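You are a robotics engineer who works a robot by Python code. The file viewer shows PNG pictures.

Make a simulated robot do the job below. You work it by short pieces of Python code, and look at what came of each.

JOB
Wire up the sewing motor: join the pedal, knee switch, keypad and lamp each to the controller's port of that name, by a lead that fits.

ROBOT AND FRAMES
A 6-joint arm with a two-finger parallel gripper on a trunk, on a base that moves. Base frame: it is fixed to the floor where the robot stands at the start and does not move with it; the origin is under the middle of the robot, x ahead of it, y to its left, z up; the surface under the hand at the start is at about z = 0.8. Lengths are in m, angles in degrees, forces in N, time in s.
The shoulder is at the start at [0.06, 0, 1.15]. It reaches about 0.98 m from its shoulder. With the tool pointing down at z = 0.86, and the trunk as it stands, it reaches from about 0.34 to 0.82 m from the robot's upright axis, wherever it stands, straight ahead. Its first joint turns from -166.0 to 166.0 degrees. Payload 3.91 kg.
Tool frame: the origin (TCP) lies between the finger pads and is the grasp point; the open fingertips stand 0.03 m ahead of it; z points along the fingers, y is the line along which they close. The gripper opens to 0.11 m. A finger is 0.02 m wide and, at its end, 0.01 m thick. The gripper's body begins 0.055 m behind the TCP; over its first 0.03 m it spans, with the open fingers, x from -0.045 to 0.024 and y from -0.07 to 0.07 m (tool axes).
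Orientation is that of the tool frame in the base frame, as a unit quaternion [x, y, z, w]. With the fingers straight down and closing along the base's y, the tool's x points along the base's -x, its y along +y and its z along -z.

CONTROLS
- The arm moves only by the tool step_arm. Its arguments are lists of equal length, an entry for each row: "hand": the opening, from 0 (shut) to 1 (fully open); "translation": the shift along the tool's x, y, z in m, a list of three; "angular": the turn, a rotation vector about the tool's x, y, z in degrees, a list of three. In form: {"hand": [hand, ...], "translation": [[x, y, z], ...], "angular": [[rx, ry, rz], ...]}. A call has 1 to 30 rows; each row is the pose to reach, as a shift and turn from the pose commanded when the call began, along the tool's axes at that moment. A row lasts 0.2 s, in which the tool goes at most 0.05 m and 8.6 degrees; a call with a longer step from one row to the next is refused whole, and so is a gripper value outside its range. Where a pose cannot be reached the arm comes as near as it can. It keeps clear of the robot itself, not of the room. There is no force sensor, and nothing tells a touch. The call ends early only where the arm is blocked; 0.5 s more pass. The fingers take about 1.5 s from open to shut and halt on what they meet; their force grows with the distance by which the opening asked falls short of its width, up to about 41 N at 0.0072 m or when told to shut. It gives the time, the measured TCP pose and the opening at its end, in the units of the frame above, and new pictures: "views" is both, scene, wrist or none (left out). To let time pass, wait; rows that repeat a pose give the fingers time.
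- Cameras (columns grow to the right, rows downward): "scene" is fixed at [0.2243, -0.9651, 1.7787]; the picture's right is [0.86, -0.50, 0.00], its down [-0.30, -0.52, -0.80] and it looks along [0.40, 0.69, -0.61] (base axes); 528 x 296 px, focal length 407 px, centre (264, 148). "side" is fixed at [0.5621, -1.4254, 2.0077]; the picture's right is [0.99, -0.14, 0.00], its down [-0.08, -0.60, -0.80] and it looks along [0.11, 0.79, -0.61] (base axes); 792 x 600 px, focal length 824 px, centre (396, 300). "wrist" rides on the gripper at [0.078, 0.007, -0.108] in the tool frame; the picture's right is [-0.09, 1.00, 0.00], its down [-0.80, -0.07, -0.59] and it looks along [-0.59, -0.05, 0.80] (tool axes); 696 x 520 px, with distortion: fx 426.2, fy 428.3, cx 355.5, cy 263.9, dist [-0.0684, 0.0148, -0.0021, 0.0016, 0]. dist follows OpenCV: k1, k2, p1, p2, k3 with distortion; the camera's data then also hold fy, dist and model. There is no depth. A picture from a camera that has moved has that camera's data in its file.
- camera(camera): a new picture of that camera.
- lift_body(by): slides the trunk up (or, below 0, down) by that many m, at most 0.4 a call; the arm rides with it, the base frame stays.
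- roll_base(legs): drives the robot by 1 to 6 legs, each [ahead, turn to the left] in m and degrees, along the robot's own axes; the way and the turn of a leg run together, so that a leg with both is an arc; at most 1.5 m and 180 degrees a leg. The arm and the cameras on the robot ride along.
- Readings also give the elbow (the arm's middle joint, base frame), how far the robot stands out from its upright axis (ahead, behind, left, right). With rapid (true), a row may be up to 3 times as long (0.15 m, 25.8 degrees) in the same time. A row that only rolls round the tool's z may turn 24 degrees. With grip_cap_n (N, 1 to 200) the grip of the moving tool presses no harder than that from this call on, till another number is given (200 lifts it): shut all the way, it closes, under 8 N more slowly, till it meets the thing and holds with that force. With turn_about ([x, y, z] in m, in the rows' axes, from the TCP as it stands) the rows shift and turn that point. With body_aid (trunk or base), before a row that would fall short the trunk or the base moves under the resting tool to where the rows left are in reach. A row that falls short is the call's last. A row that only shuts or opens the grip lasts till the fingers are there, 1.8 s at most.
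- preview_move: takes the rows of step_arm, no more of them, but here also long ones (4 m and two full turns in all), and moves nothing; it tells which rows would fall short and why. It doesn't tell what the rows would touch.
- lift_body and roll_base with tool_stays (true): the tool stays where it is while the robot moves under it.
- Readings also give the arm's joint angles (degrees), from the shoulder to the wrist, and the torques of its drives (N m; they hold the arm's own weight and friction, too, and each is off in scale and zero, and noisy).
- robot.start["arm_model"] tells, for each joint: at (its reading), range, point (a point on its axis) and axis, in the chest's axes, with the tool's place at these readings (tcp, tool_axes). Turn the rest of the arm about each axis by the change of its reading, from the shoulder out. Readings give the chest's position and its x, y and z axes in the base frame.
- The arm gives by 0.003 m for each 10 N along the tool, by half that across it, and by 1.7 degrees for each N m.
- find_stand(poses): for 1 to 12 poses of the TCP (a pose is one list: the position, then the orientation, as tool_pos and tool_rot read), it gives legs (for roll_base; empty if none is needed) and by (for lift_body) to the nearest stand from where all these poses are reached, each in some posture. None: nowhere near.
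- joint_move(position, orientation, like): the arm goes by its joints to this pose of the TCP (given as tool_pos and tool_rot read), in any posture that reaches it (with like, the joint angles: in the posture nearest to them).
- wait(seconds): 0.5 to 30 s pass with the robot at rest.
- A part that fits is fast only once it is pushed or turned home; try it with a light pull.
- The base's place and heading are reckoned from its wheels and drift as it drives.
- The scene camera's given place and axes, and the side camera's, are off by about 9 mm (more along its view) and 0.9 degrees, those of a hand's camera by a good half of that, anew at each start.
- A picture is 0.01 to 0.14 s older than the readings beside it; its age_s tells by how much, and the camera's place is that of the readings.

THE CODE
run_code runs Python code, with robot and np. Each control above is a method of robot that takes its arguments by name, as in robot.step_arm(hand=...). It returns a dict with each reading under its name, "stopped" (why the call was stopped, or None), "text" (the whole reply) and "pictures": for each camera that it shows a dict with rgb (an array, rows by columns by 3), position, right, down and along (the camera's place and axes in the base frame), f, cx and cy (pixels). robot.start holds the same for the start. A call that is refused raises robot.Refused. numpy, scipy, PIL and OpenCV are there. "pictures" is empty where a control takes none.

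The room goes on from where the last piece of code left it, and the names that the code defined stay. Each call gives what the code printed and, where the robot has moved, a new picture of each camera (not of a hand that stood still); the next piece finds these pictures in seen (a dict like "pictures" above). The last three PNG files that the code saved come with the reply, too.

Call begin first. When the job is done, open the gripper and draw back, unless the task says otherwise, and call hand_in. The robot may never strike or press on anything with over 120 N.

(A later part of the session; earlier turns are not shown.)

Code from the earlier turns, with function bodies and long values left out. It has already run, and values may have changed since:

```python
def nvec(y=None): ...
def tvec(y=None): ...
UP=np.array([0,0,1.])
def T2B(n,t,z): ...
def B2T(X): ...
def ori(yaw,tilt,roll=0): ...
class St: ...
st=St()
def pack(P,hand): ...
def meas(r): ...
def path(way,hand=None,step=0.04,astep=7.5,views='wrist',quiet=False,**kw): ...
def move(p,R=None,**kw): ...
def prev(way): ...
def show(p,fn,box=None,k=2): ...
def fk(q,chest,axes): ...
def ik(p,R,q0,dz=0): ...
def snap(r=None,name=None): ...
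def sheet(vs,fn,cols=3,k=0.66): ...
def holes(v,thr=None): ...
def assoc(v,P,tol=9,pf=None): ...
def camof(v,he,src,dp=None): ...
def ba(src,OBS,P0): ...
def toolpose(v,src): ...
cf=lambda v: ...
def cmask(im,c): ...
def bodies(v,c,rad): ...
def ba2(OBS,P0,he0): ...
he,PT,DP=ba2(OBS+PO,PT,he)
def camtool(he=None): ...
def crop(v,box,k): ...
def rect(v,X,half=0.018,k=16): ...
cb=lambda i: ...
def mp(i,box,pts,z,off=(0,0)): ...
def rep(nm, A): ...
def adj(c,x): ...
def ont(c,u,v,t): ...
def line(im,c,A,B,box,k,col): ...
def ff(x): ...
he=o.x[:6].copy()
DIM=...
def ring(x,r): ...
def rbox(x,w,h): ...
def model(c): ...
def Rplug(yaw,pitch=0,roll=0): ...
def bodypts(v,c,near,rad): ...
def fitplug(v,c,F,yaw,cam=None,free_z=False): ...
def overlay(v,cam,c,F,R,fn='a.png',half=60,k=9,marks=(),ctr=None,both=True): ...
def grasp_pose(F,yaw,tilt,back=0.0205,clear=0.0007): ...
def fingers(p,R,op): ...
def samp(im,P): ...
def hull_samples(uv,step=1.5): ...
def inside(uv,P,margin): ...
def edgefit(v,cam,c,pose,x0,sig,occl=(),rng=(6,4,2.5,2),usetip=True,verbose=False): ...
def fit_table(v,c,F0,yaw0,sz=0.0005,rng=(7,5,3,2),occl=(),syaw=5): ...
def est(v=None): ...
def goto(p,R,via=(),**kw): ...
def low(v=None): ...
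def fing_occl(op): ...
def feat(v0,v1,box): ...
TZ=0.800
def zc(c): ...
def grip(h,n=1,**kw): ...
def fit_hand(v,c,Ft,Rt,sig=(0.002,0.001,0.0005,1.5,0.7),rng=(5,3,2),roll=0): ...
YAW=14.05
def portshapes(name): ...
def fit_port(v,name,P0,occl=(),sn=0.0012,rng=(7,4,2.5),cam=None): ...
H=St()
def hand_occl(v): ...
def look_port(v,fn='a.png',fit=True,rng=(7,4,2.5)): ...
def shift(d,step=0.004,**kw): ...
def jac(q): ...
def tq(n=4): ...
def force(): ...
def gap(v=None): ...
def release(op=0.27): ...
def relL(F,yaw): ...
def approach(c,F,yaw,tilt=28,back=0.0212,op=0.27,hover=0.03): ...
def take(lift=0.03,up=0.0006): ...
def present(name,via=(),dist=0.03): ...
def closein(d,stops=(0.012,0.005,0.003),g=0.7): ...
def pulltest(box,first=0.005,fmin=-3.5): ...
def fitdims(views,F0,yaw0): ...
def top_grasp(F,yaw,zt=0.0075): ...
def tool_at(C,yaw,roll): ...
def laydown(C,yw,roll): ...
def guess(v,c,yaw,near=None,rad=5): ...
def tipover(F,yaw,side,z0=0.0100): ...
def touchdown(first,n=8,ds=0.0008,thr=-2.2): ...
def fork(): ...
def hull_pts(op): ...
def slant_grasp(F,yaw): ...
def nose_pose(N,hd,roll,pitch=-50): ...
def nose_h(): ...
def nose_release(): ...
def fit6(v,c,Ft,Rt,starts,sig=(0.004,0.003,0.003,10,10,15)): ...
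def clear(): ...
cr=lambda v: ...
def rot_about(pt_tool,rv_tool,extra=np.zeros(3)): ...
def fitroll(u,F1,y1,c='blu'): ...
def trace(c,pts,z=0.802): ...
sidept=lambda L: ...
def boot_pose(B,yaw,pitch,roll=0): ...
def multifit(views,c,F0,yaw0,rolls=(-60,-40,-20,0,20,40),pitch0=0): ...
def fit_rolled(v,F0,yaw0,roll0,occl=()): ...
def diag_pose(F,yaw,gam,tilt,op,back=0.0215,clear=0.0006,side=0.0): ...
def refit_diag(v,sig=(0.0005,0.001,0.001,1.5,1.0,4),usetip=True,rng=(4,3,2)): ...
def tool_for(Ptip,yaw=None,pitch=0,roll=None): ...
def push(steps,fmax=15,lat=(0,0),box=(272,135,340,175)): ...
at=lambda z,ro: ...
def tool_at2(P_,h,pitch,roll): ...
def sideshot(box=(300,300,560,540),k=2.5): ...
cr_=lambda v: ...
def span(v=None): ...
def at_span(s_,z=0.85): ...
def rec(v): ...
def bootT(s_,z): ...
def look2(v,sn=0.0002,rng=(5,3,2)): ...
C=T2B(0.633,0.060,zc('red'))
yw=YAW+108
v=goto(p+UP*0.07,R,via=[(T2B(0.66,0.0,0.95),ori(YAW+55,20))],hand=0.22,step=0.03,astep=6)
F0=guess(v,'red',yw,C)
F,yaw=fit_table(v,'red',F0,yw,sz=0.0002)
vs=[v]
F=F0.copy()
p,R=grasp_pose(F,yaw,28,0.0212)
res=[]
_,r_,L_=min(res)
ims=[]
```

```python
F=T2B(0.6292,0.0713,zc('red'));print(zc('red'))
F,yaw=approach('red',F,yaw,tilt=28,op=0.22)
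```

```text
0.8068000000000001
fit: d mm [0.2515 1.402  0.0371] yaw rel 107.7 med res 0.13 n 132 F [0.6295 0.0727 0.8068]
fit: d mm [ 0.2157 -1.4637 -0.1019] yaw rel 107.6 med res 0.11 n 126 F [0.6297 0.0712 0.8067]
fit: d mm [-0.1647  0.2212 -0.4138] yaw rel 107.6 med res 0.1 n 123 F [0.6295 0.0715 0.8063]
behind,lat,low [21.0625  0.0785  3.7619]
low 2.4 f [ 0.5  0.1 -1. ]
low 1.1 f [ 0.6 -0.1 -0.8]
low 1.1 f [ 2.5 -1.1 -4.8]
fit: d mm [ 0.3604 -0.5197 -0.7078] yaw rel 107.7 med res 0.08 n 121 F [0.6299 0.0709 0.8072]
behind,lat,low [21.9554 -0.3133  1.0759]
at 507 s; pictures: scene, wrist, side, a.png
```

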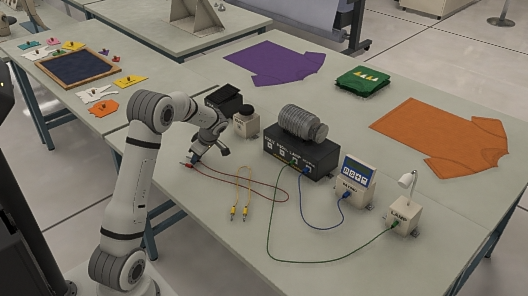

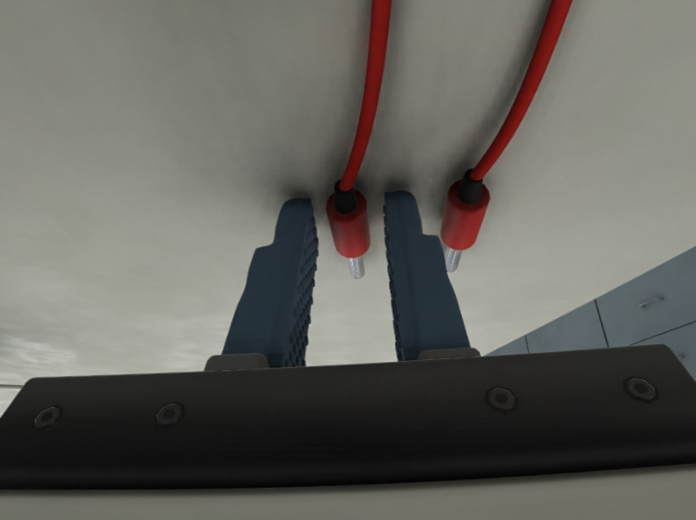

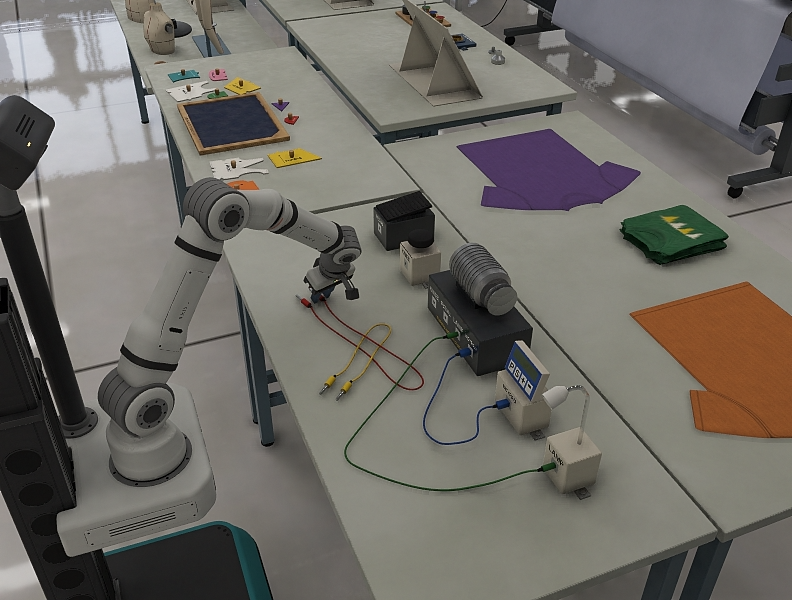

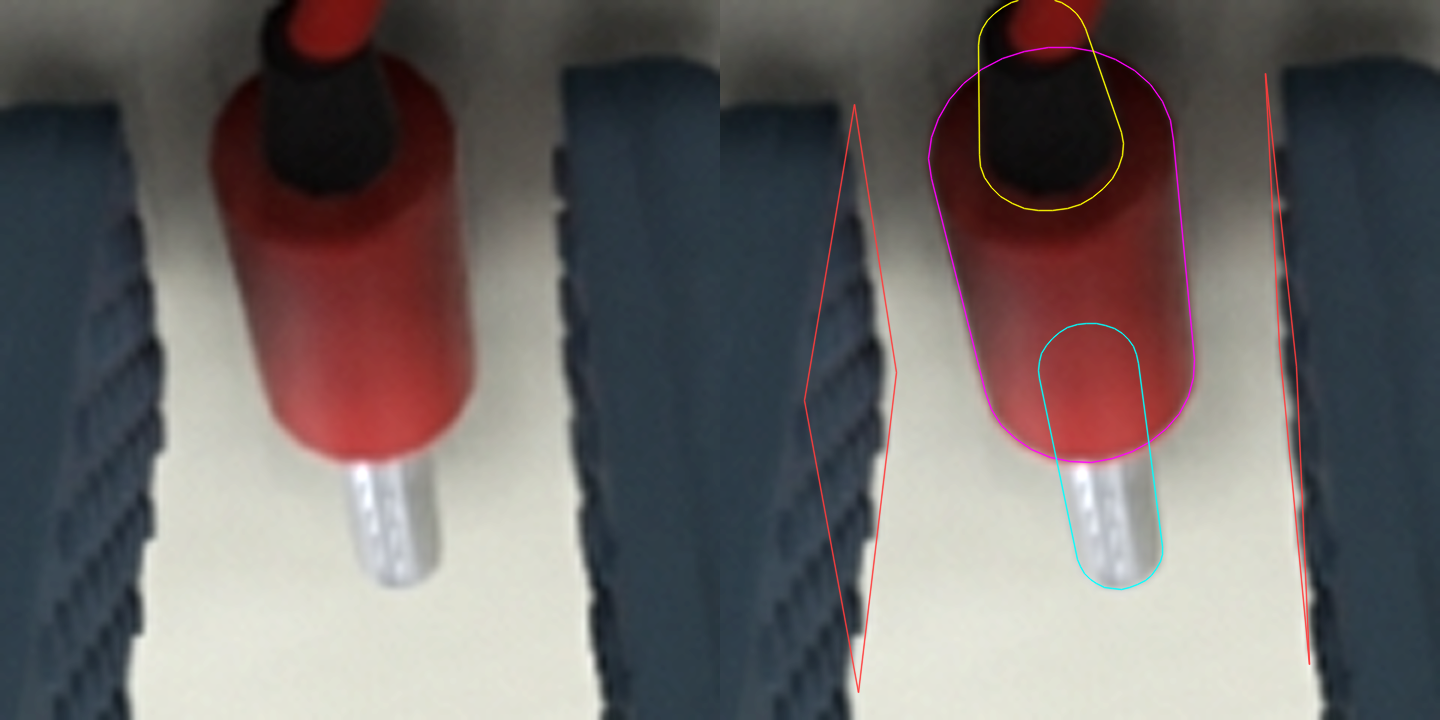

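```python
take();H.roll=0
Pp,d=present('cPEDAL',via=[(T2B(0.69,0.07,0.855),YAW+70),(T2B(0.75,0.0,0.858),YAW+30),(T2B(0.775,-0.11,0.856),YAW+5)])
```

```text
opening 0.0128 None
opening 0.0118 None
in hand: d mm [ 0.7329 -0.2163  0.0048] yaw,pitch [-0.1 -0.3] res 0.15 n 50
Ft [-13.6403  -0.2163  35.0696]
at [ 0.7753 -0.1728  0.8695] err mm [-1.8762  0.12    1.7464] deg [-0.29 -0.28 -0.07] open 0.0122 q [-9.7, 24.5, 0.0, 103.5, -10.2, 24.5, 16.7]
port [ 0.8632 -0.1742  0.8459] res 0.08 122 | port-tip (ahead,left,up) mm [29.61 -0.2  -0.45] ang [-0.1 -0.2 -0.3] tq [0.56, -23.08, 0.24, -10.53, -0.2, -0.5, 0.12]
at 518 s; pictures: scene, wrist, side, b.png, a.png
```

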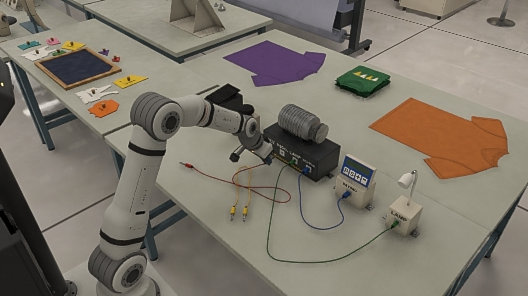

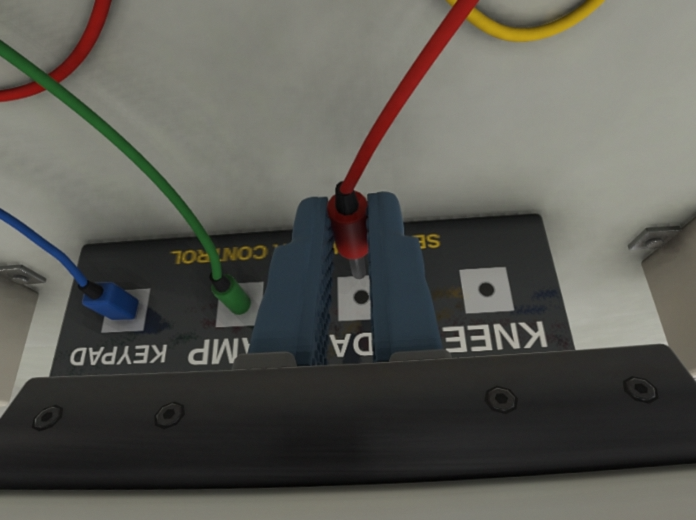

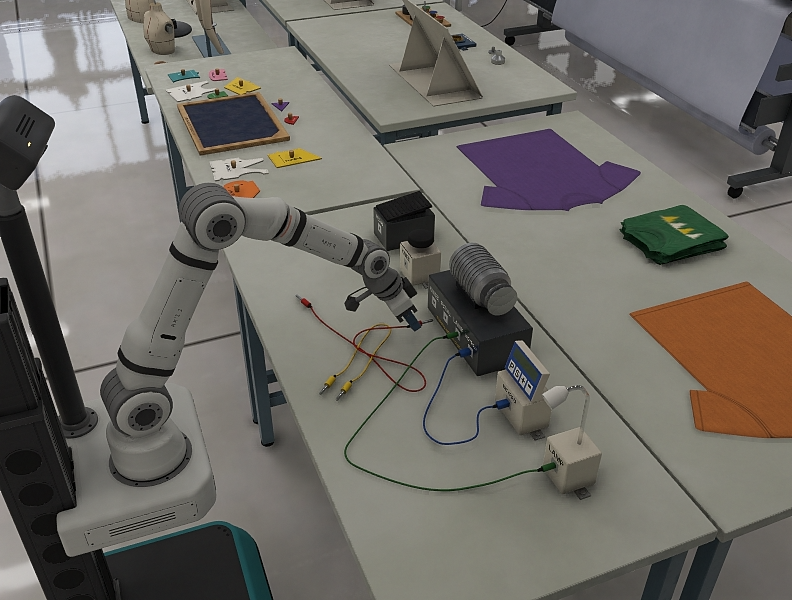

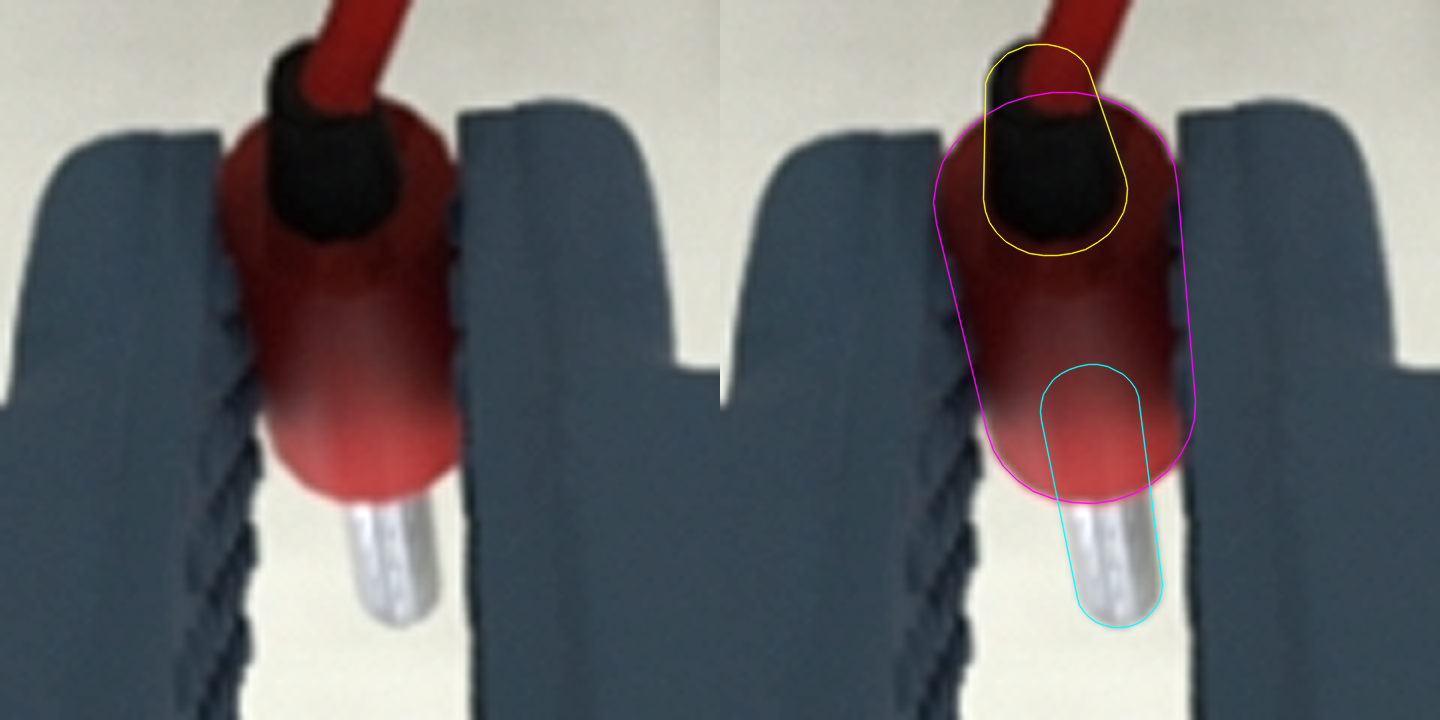

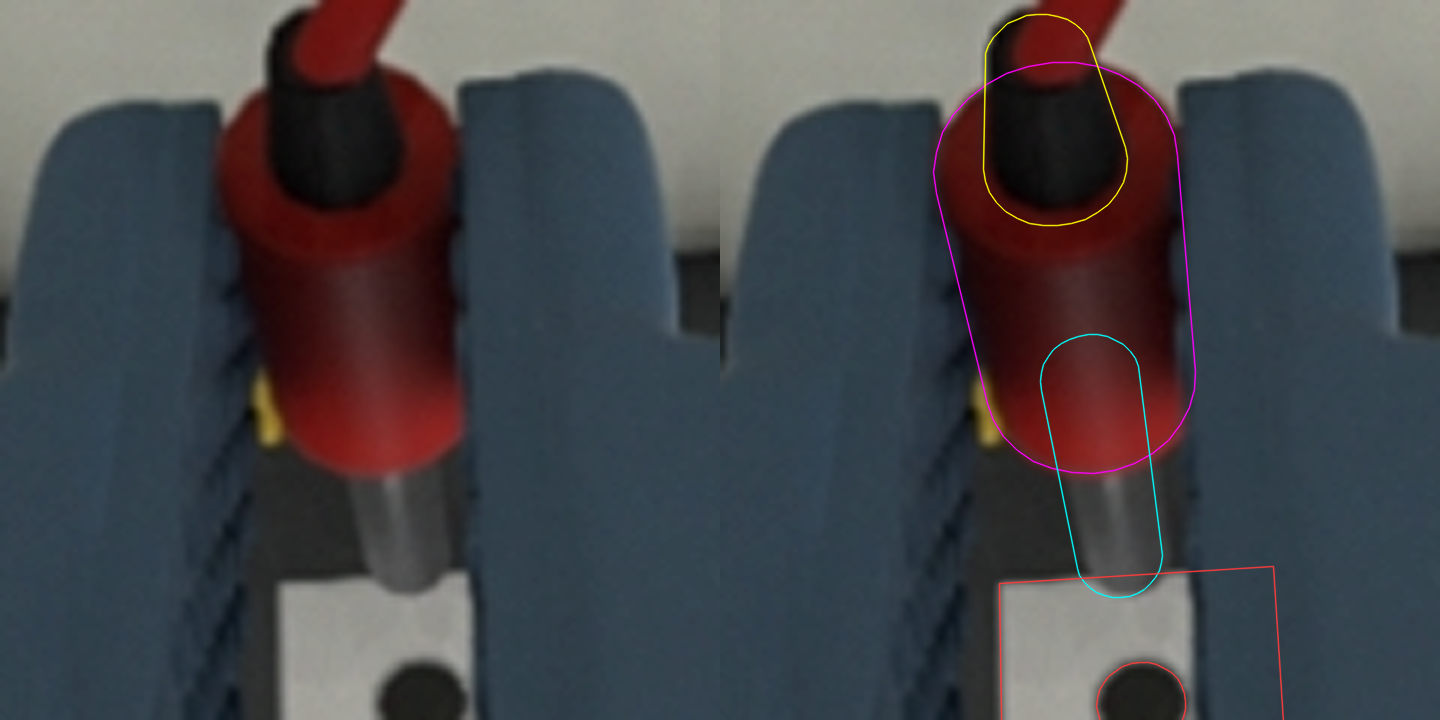

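```python
H.P=Pp.copy()
v=shift([d[0]-0.016,d[1]*0.7,d[2]*0.7])
H.Ft,H.Rt=fit_hand(v,H.c,H.Ft,H.Rt,sig=(0.0003,0.0005,0.0003,1.5,0.5),rng=(3,2))
Pp,d=look2(v,sn=0.0004)
```

```text
in hand: d mm [0.     0.3218 0.083 ] yaw,pitch [0.7 0.1] res 0.3 n 50
fit 0.13 130
port [ 0.8632 -0.1739  0.8448] res 0 0 | port-tip (ahead,left,up) mm [15.49 -0.3  -0.2 ] ang [ 0.7 -0.3 -0.3] tq [0.02, -23.82, 0.29, -9.75, -0.39, -0.64, 0.24]
at 519 s; pictures: scene, wrist, side, b.png
```

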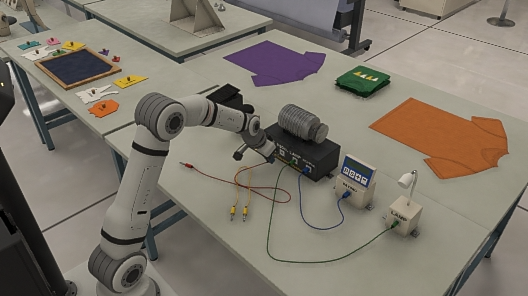

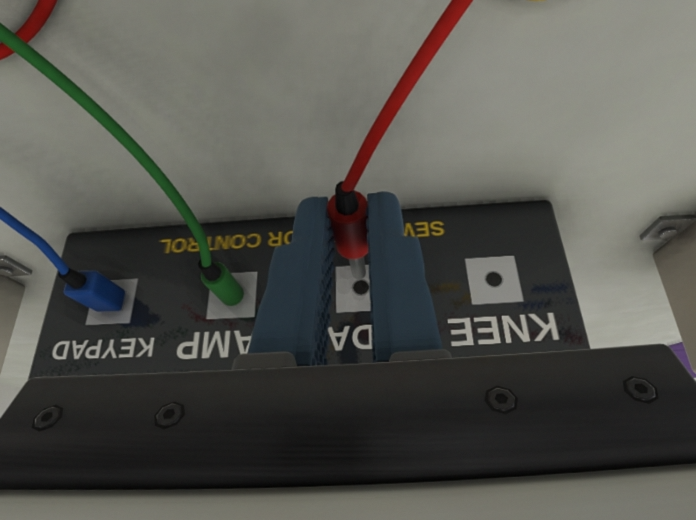

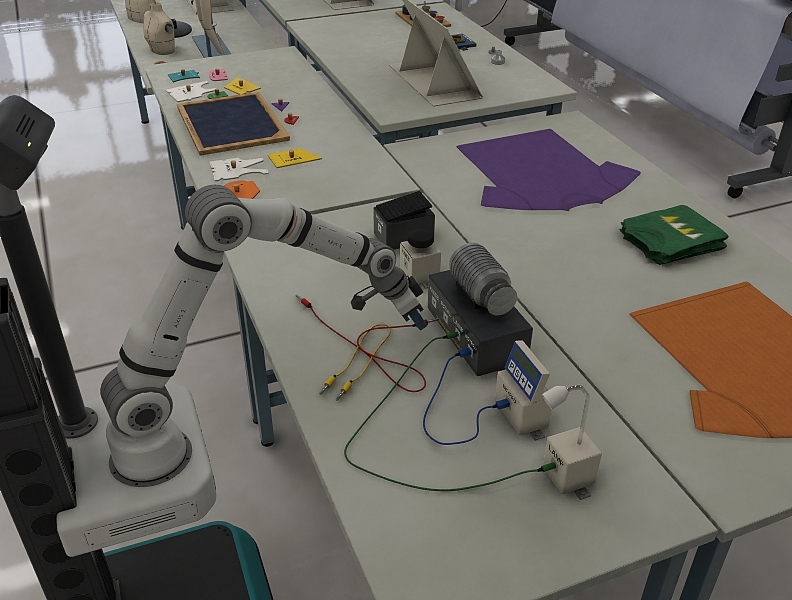

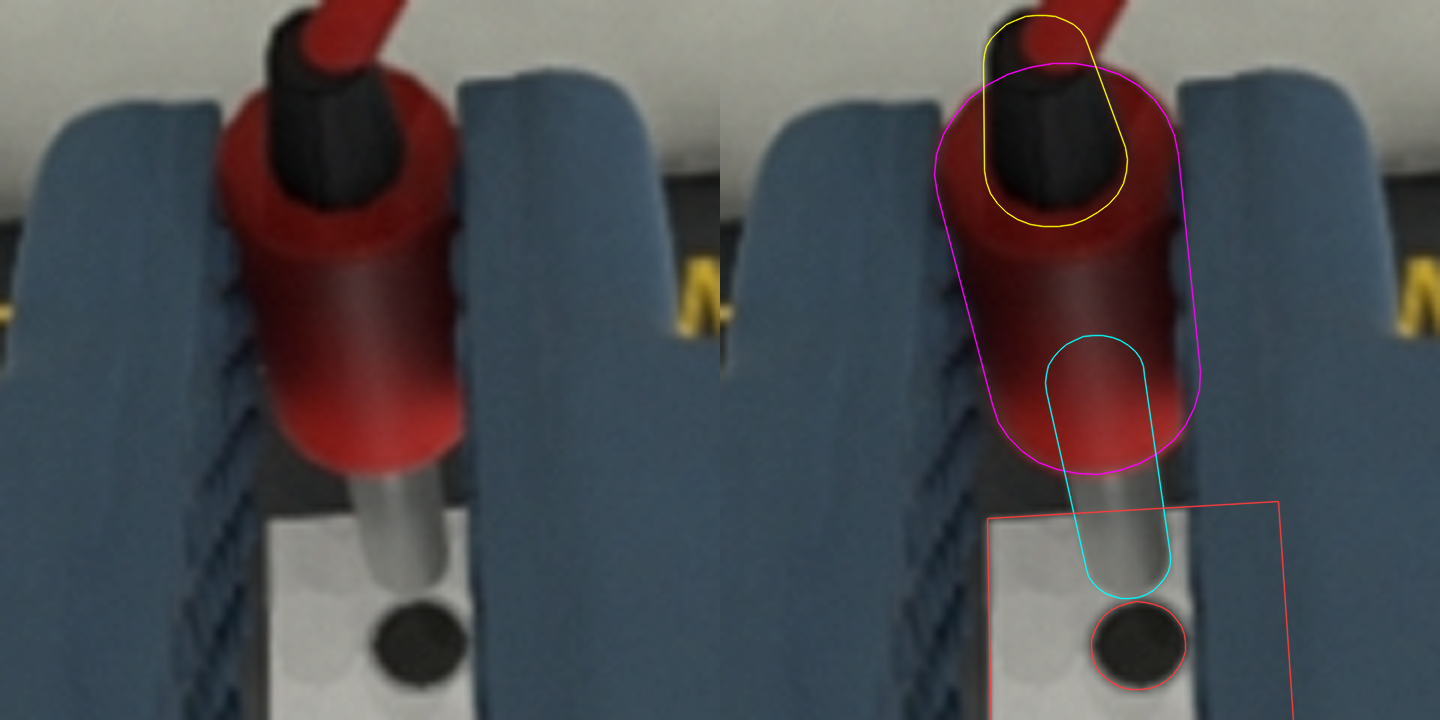

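```python
def closein2(d,stops=(0.008,0.003),g=0.7):
    for s_ in stops:
        v=shift([d[0]-s_,np.clip(d[1]*g,-0.002,0.002),np.clip(d[2]*g,-0.002,0.002)]);Pp,d=look2(v,sn=0.0003)
    H.tq0=tq();H.p0=st.p.copy();return d
d=closein2(d)
assert np.abs(d[1:]).max()<0.0015
v=push([0.002,0.002,0.002,0.003,0.003,0.003],fmax=7,lat=(d[1]*0.7,d[2]*0.7),box=(470,240,545,305))
```

```text
fit 0.16 84
port [ 0.8632 -0.1747  0.8447] res 0 0 | port-tip (ahead,left,up) mm [ 7.44 -1.35 -0.13] ang [ 0.6 -0.2 -0.4] tq [0.47, -24.84, 0.18, -10.41, -0.2, -0.54, 0.13]
fit 0.18 70
port [ 0.8632 -0.1745  0.8446] res 0 0 | port-tip (ahead,left,up) mm [ 3.4  -0.69 -0.92] ang [ 0.6 -0.3 -0.3] tq [0.35, -23.48, 0.36, -10.78, -0.26, -0.65, 0.11]
cmd in 2.0 gap [ 1.3 -1.1 -0.2] force [-2.4 -0.1  1.2] open 0.0122 px [ 0.98 -0.73]
cmd in 4.0 gap [ 0.3 -0.5 -0.1] force [-0.6  0.2  0.3] open 0.0122 px [ 4.03 -0.6 ]
cmd in 6.0 gap [-3.2 -0.3  0.9] force [-3.4 -0.3  2.2] open 0.0122 px [ 5.6  -3.29]
cmd in 9.0 gap [-6.2  0.   1. ] force [-1.2  0.1 -0.1] open 0.0122 px [ 7.34 -6.14]
cmd in 12.0 gap [-9.1 -1.1  0.1] force [-1.9 -0.3  1. ] open 0.0122 px [  9.77 -10.09]
cmd in 15.0 gap [-11.1  -0.3  -0.8] force [-1.7 -1.6  1.6] open 0.0122 px [ 10.52 -11.67]
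at 525 s; pictures: scene, wrist, side, b.png, a.png
```

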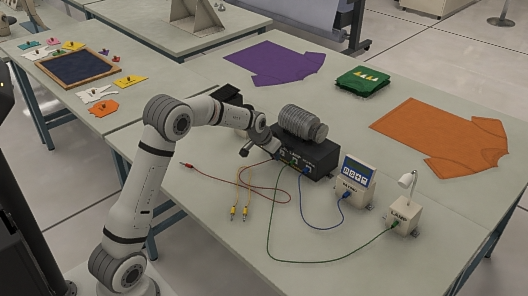

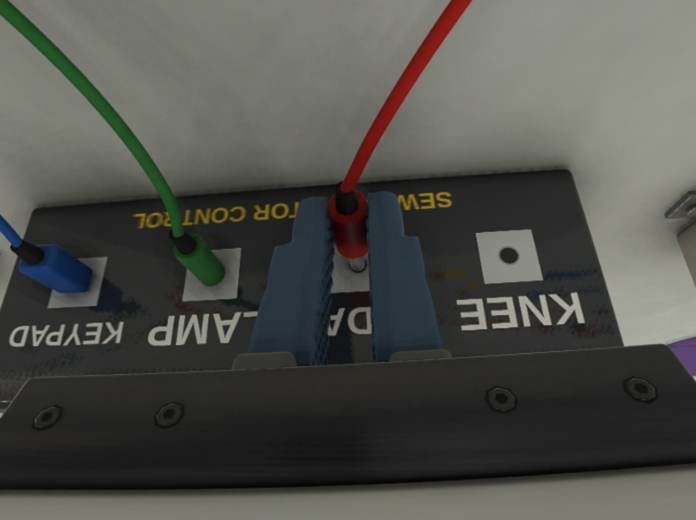

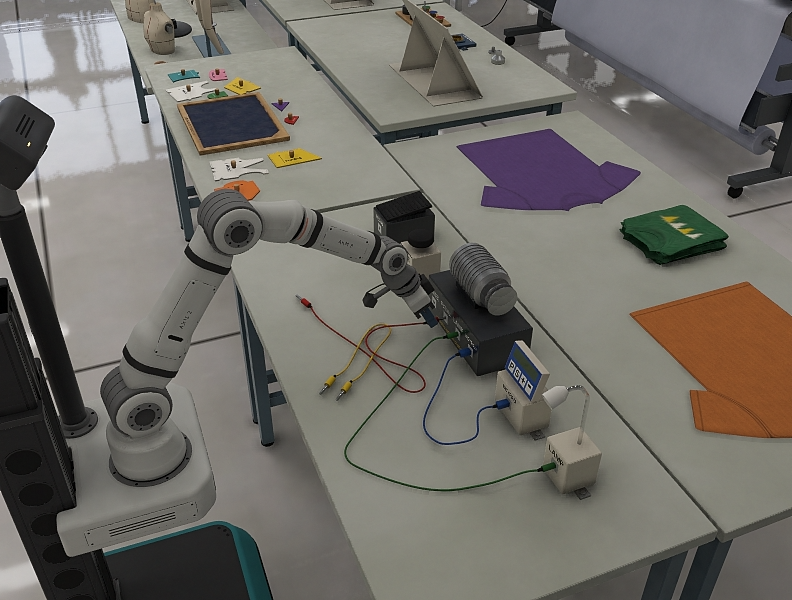

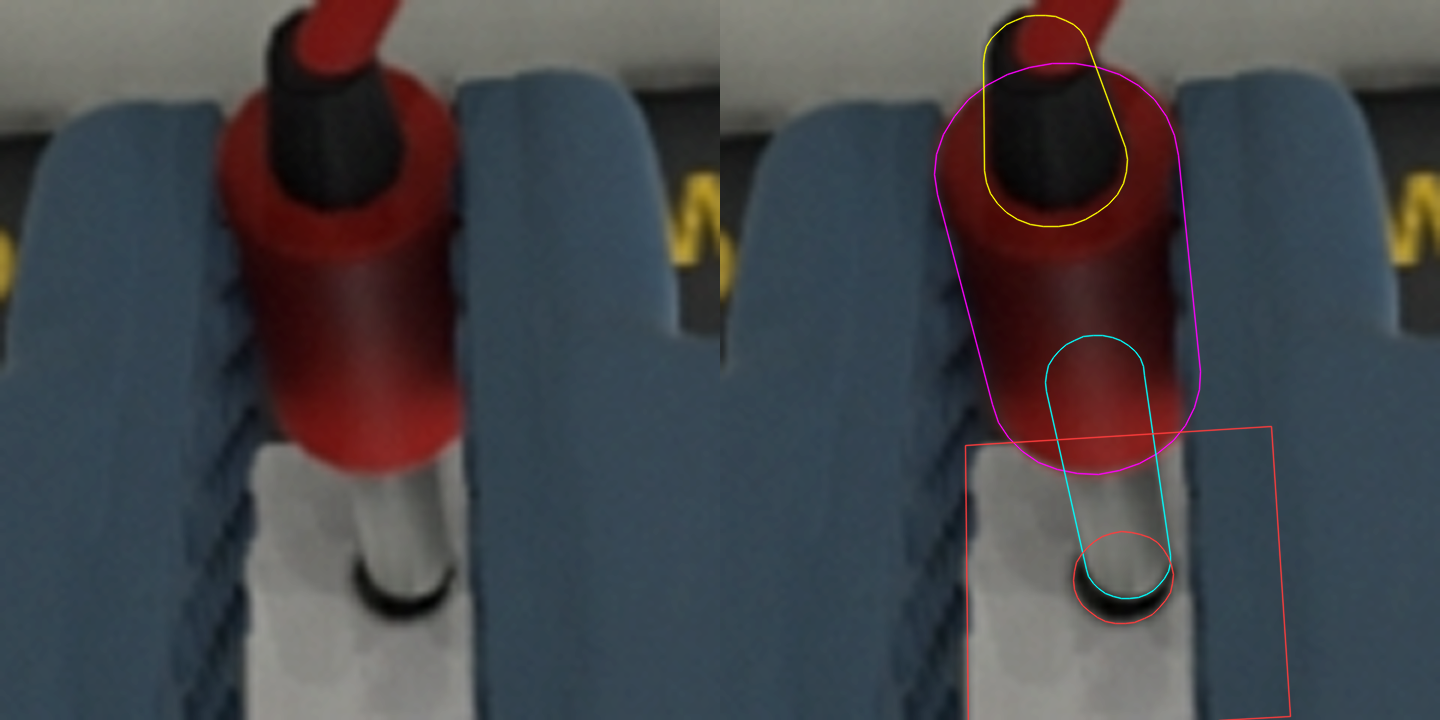

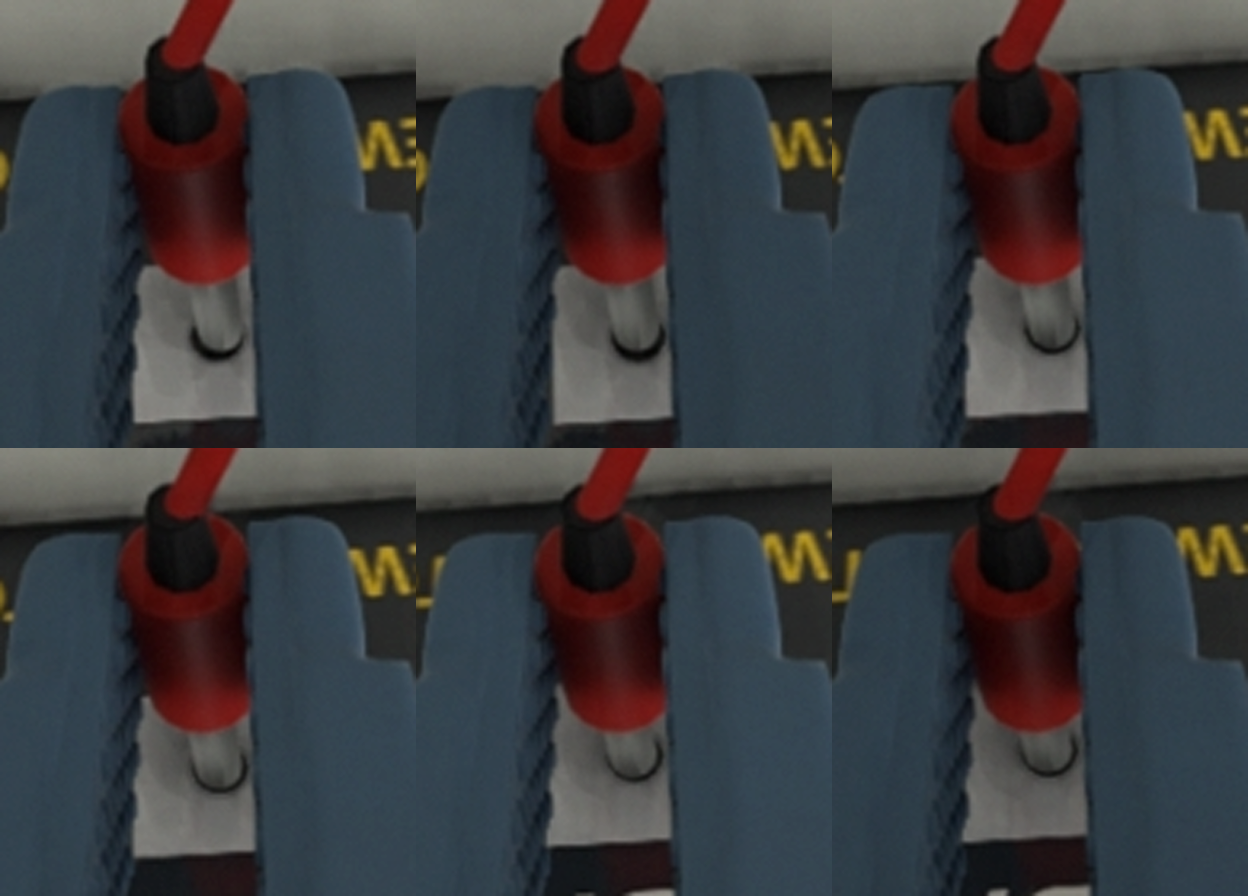

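```python
v=push([0.004,0.004,0.003,0.003,0.002,0.002,0.0015,0.0015,0.0015,0.0015,0.001,0.001],fmax=18,box=H.box)
```

```text
cmd in 19.0 gap [-14.6  -0.8  -0.3] force [ 1.  -0.2  0.8] open 0.0122 px [ 2.09 -3.37]
cmd in 23.0 gap [-17.8   0.1  -0.8] force [-1.8 -1.4  2.1] open 0.0122 px [ 4.16 -6.75]
cmd in 26.0 gap [-19.1   0.   -0.5] force [ 6.9 -1.3  0.5] open 0.0122 px [ 5.7  -9.19]
cmd in 29.0 gap [-20.2  -0.4  -0.6] force [9.8 0.1 1.9] open 0.0122 px [  6.62 -10.69]
cmd in 31.0 gap [-24.7  -0.9  -0.5] force [ 7.3 -0.1  2.2] open 0.0122 px [  9.37 -15.04]
cmd in 33.0 gap [-26.1  -0.2  -0.5] force [ 6.1 -0.4  1.9] open 0.0122 px [ 11.1  -17.64]
cmd in 34.5 gap [-26.7  -0.7  -1. ] force [ 6.1 -0.1  1.9] open 0.0122 px [ 11.69 -18.45]
cmd in 36.0 gap [-29.9  -0.5  -1.2] force [ 5.6 -1.4  2.2] open 0.0122 px [ 13.02 -20.32]
cmd in 37.5 gap [-31.3  -0.5  -0.8] force [ 6.  -1.3  2.9] open 0.0122 px [ 14.34 -22.39]
cmd in 39.0 gap [-31.4  -0.4  -0.8] force [12.2 -0.6  1.9] open 0.0122 px [ 14.69 -22.8 ]
cmd in 40.0 gap [-31.   -0.2   0.1] force [13.7  0.5  2.2] open 0.0122 px [ 14.7  -22.91]
cmd in 41.0 gap [-31.3   0.2  -0.6] force [17.9  0.6  2.1] open 0.0122 px [ 14.78 -22.96]
at 531 s; pictures: scene, wrist, side, a.png
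```

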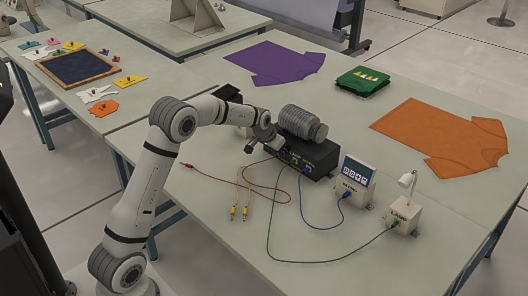

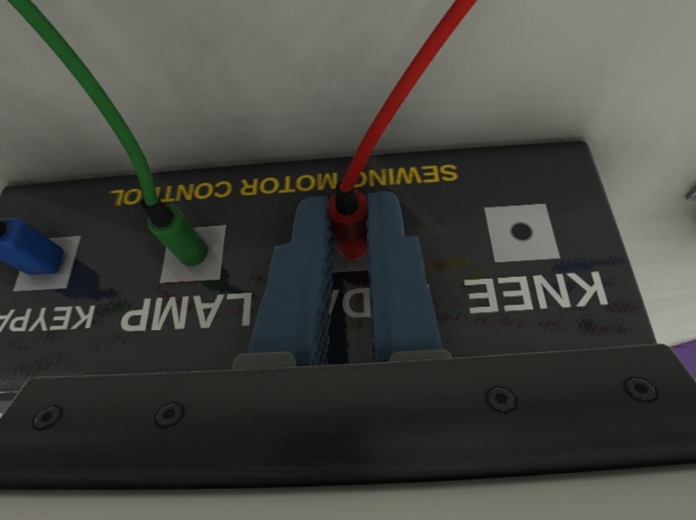

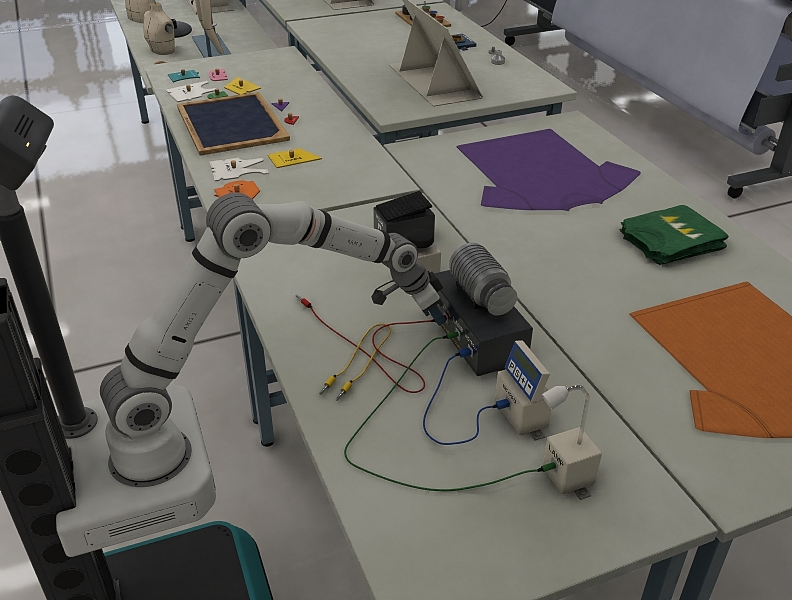

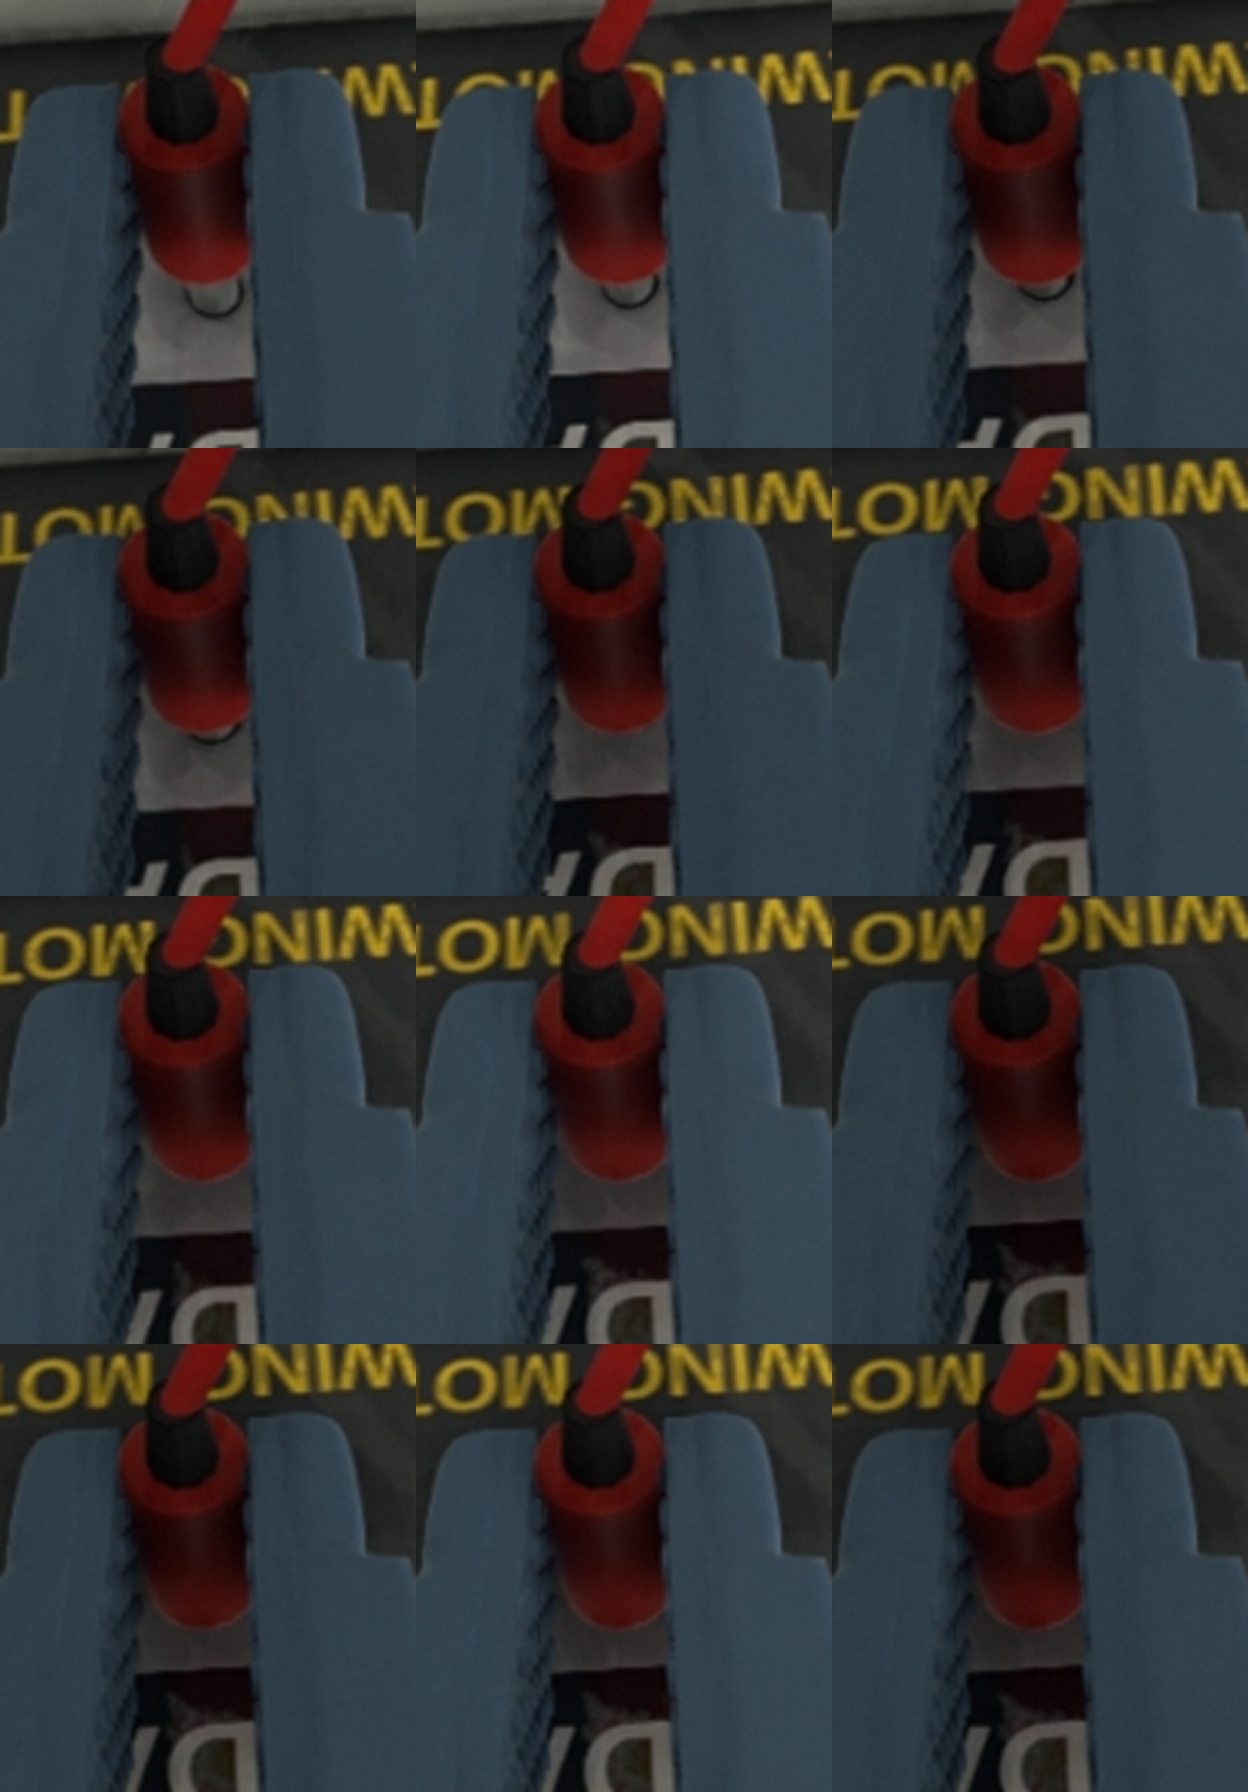

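```python
ok=pulltest(H.box,fmin=-5)
assert ok
v1,v2=release()
C=T2B(0.595,0.047,zc('red'));yw=YAW+108
p,R=grasp_pose(C+nvec(yw)*0.0125,yw,28,0.0212)
v=goto(p+UP*0.07,R,via=[(T2B(0.72,-0.13,0.95),ori(YAW+10,24)),(T2B(0.65,-0.03,0.95),ori(YAW+60,24))],hand=0.25,step=0.03,astep=6)
F0=guess(v,'red',yw,C);print(B2T(F0))
F,yaw=fit_table(v,'red',F0,yw,sz=0.0002,syaw=8)
overlay(v,camof(v,he,'avg'),'red',F,Rplug(yaw),k=6);sheet([v1,v2],'b.png',2,1)
```

```text
cmd 36.0 gap [-31.4  -0.1  -0.7] f [ 0.  -0.4  4.5] px [0.06 0.11]
cmd 35.0 gap [-31.4  -0.1  -0.7] f [-0.4 -0.6  4.7] px [0.08 0.21]
cmd 34.0 gap [-30.8   0.1  -0.7] f [-2.6 -2.   3.2] px [0.06 0.21]
cmd 33.0 gap [-31.5  -0.8  -1. ] f [-7.5  0.5  2.9] px [0.02 0.37]
held | then f [ 1.  -0.1  4. ] [0.05 0.4 ]
opening 0.0298 None
at [0.5998 0.033  0.9002] err mm [-1.1931 -0.4015  1.2979] deg [-0.33 -0.35 -0.23] open 0.0269 q [-23.8, 20.4, 0.0, 104.6, 33.6, 57.4, -104.4]
[0.59   0.0607 0.8068]
fit: d mm [ 0.5825 -1.7751 -0.0426] yaw rel 108.2 med res 0.14 n 134 F [0.5906 0.059  0.8068]
at 542 s; pictures: scene, wrist, side, a.png, b.png
```

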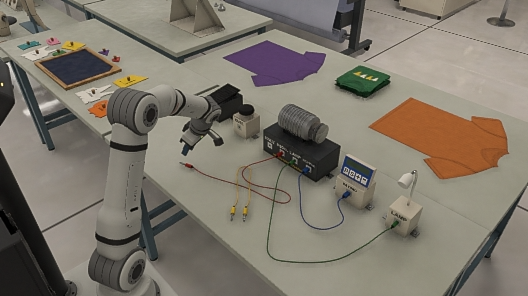

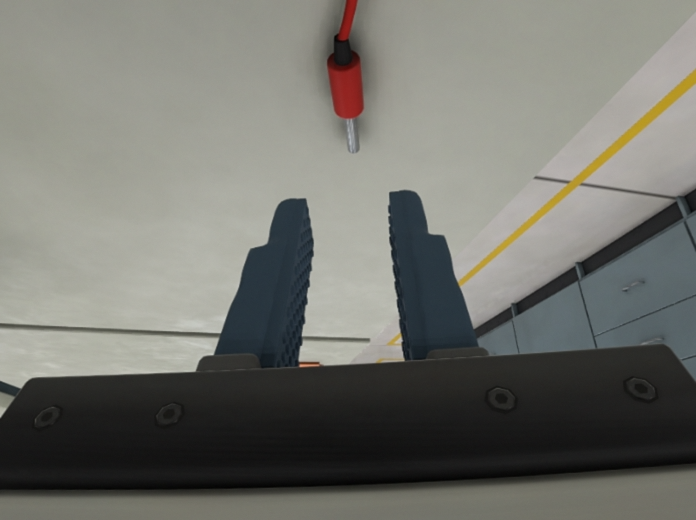

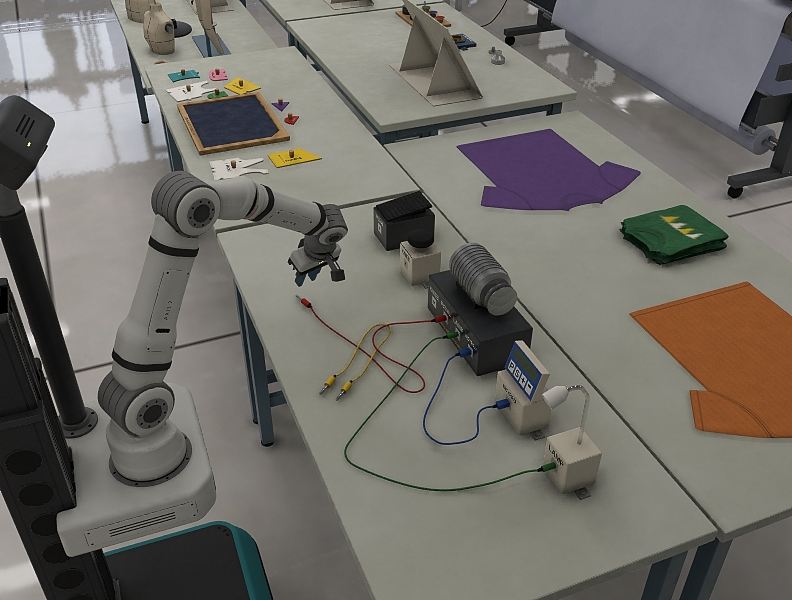

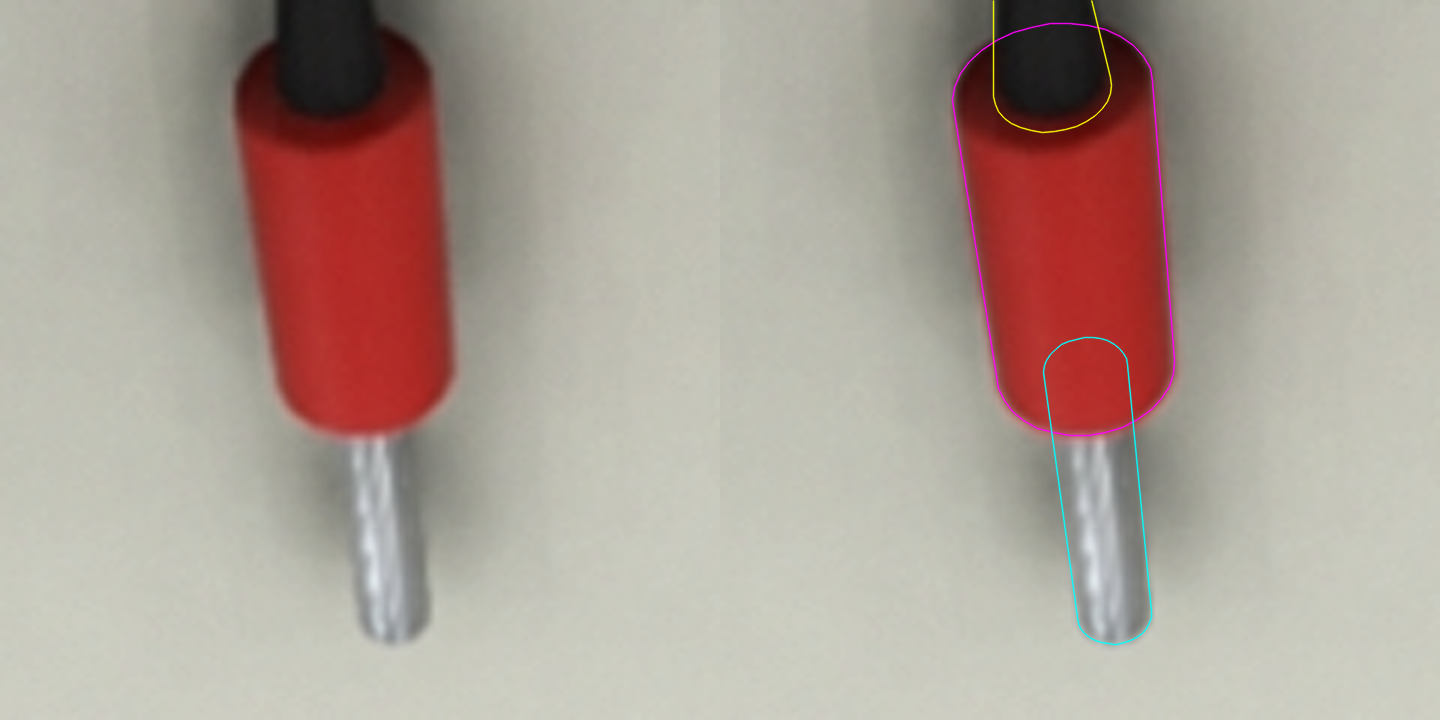

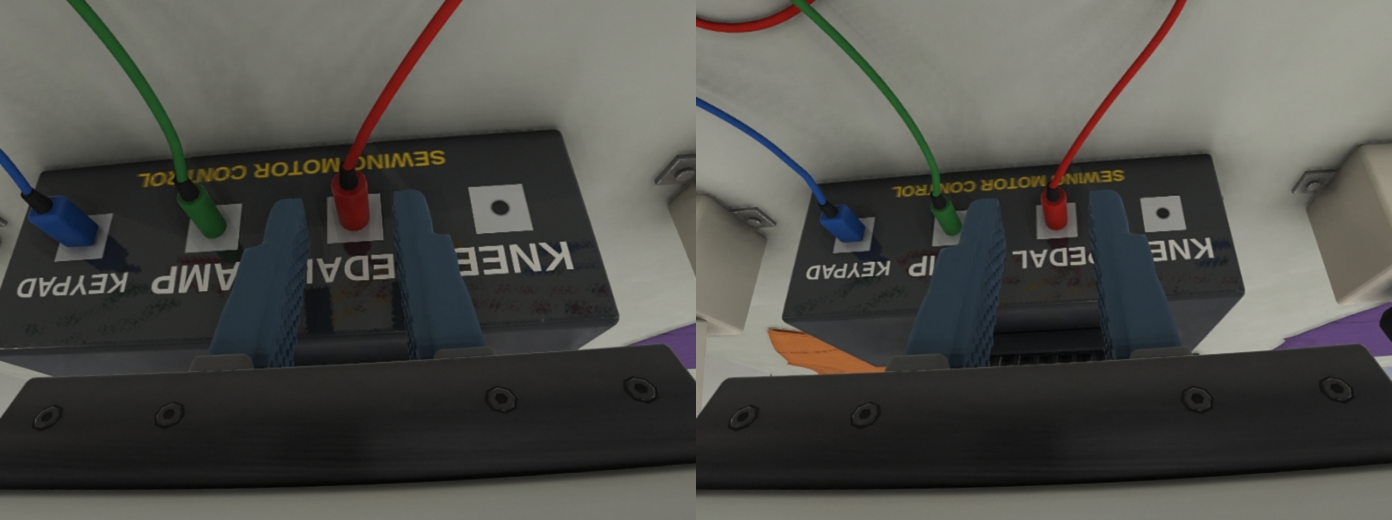

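```python
q=np.array([-30,45,0,55,-30,55,50.])
for dist in (0.06,0.03,0,-0.03,-0.04):
    p,R=tool_for(PT['PEDAL']-nvec()*dist);q,c=ik(p,R,q);print(dist,q.round(1),round(c,7))
p,R=tool_for(PT['PEDAL']+nvec()*0.04);prev([(p,R)])
```

```text
0.06 [-47.   49.3   0.   59.4 -24.6  54.1  57.9] 0.0
0.03 [-45.3  53.6   0.   51.1 -22.9  57.   54.2] 0.0
0 [-43.6  59.    0.   40.5 -21.2  61.2  50.2] 0.0
-0.03 [-42.1  68.5   0.   21.4 -19.2  69.7  44.9] 0.0
-0.04 [-41.6  73.5   0.   11.2 -18.5  73.8  42.7] 0.0001216
would fall short: row 1 (row 1: the arm is stretched; short by 0.003 m and 1.0 degrees; the last pose is in reach with the trunk moved by 0.05 m; with body_aid the robot looks for a place from which the rows are in reach)
at 542 s; pictures: scene, wrist, side
```

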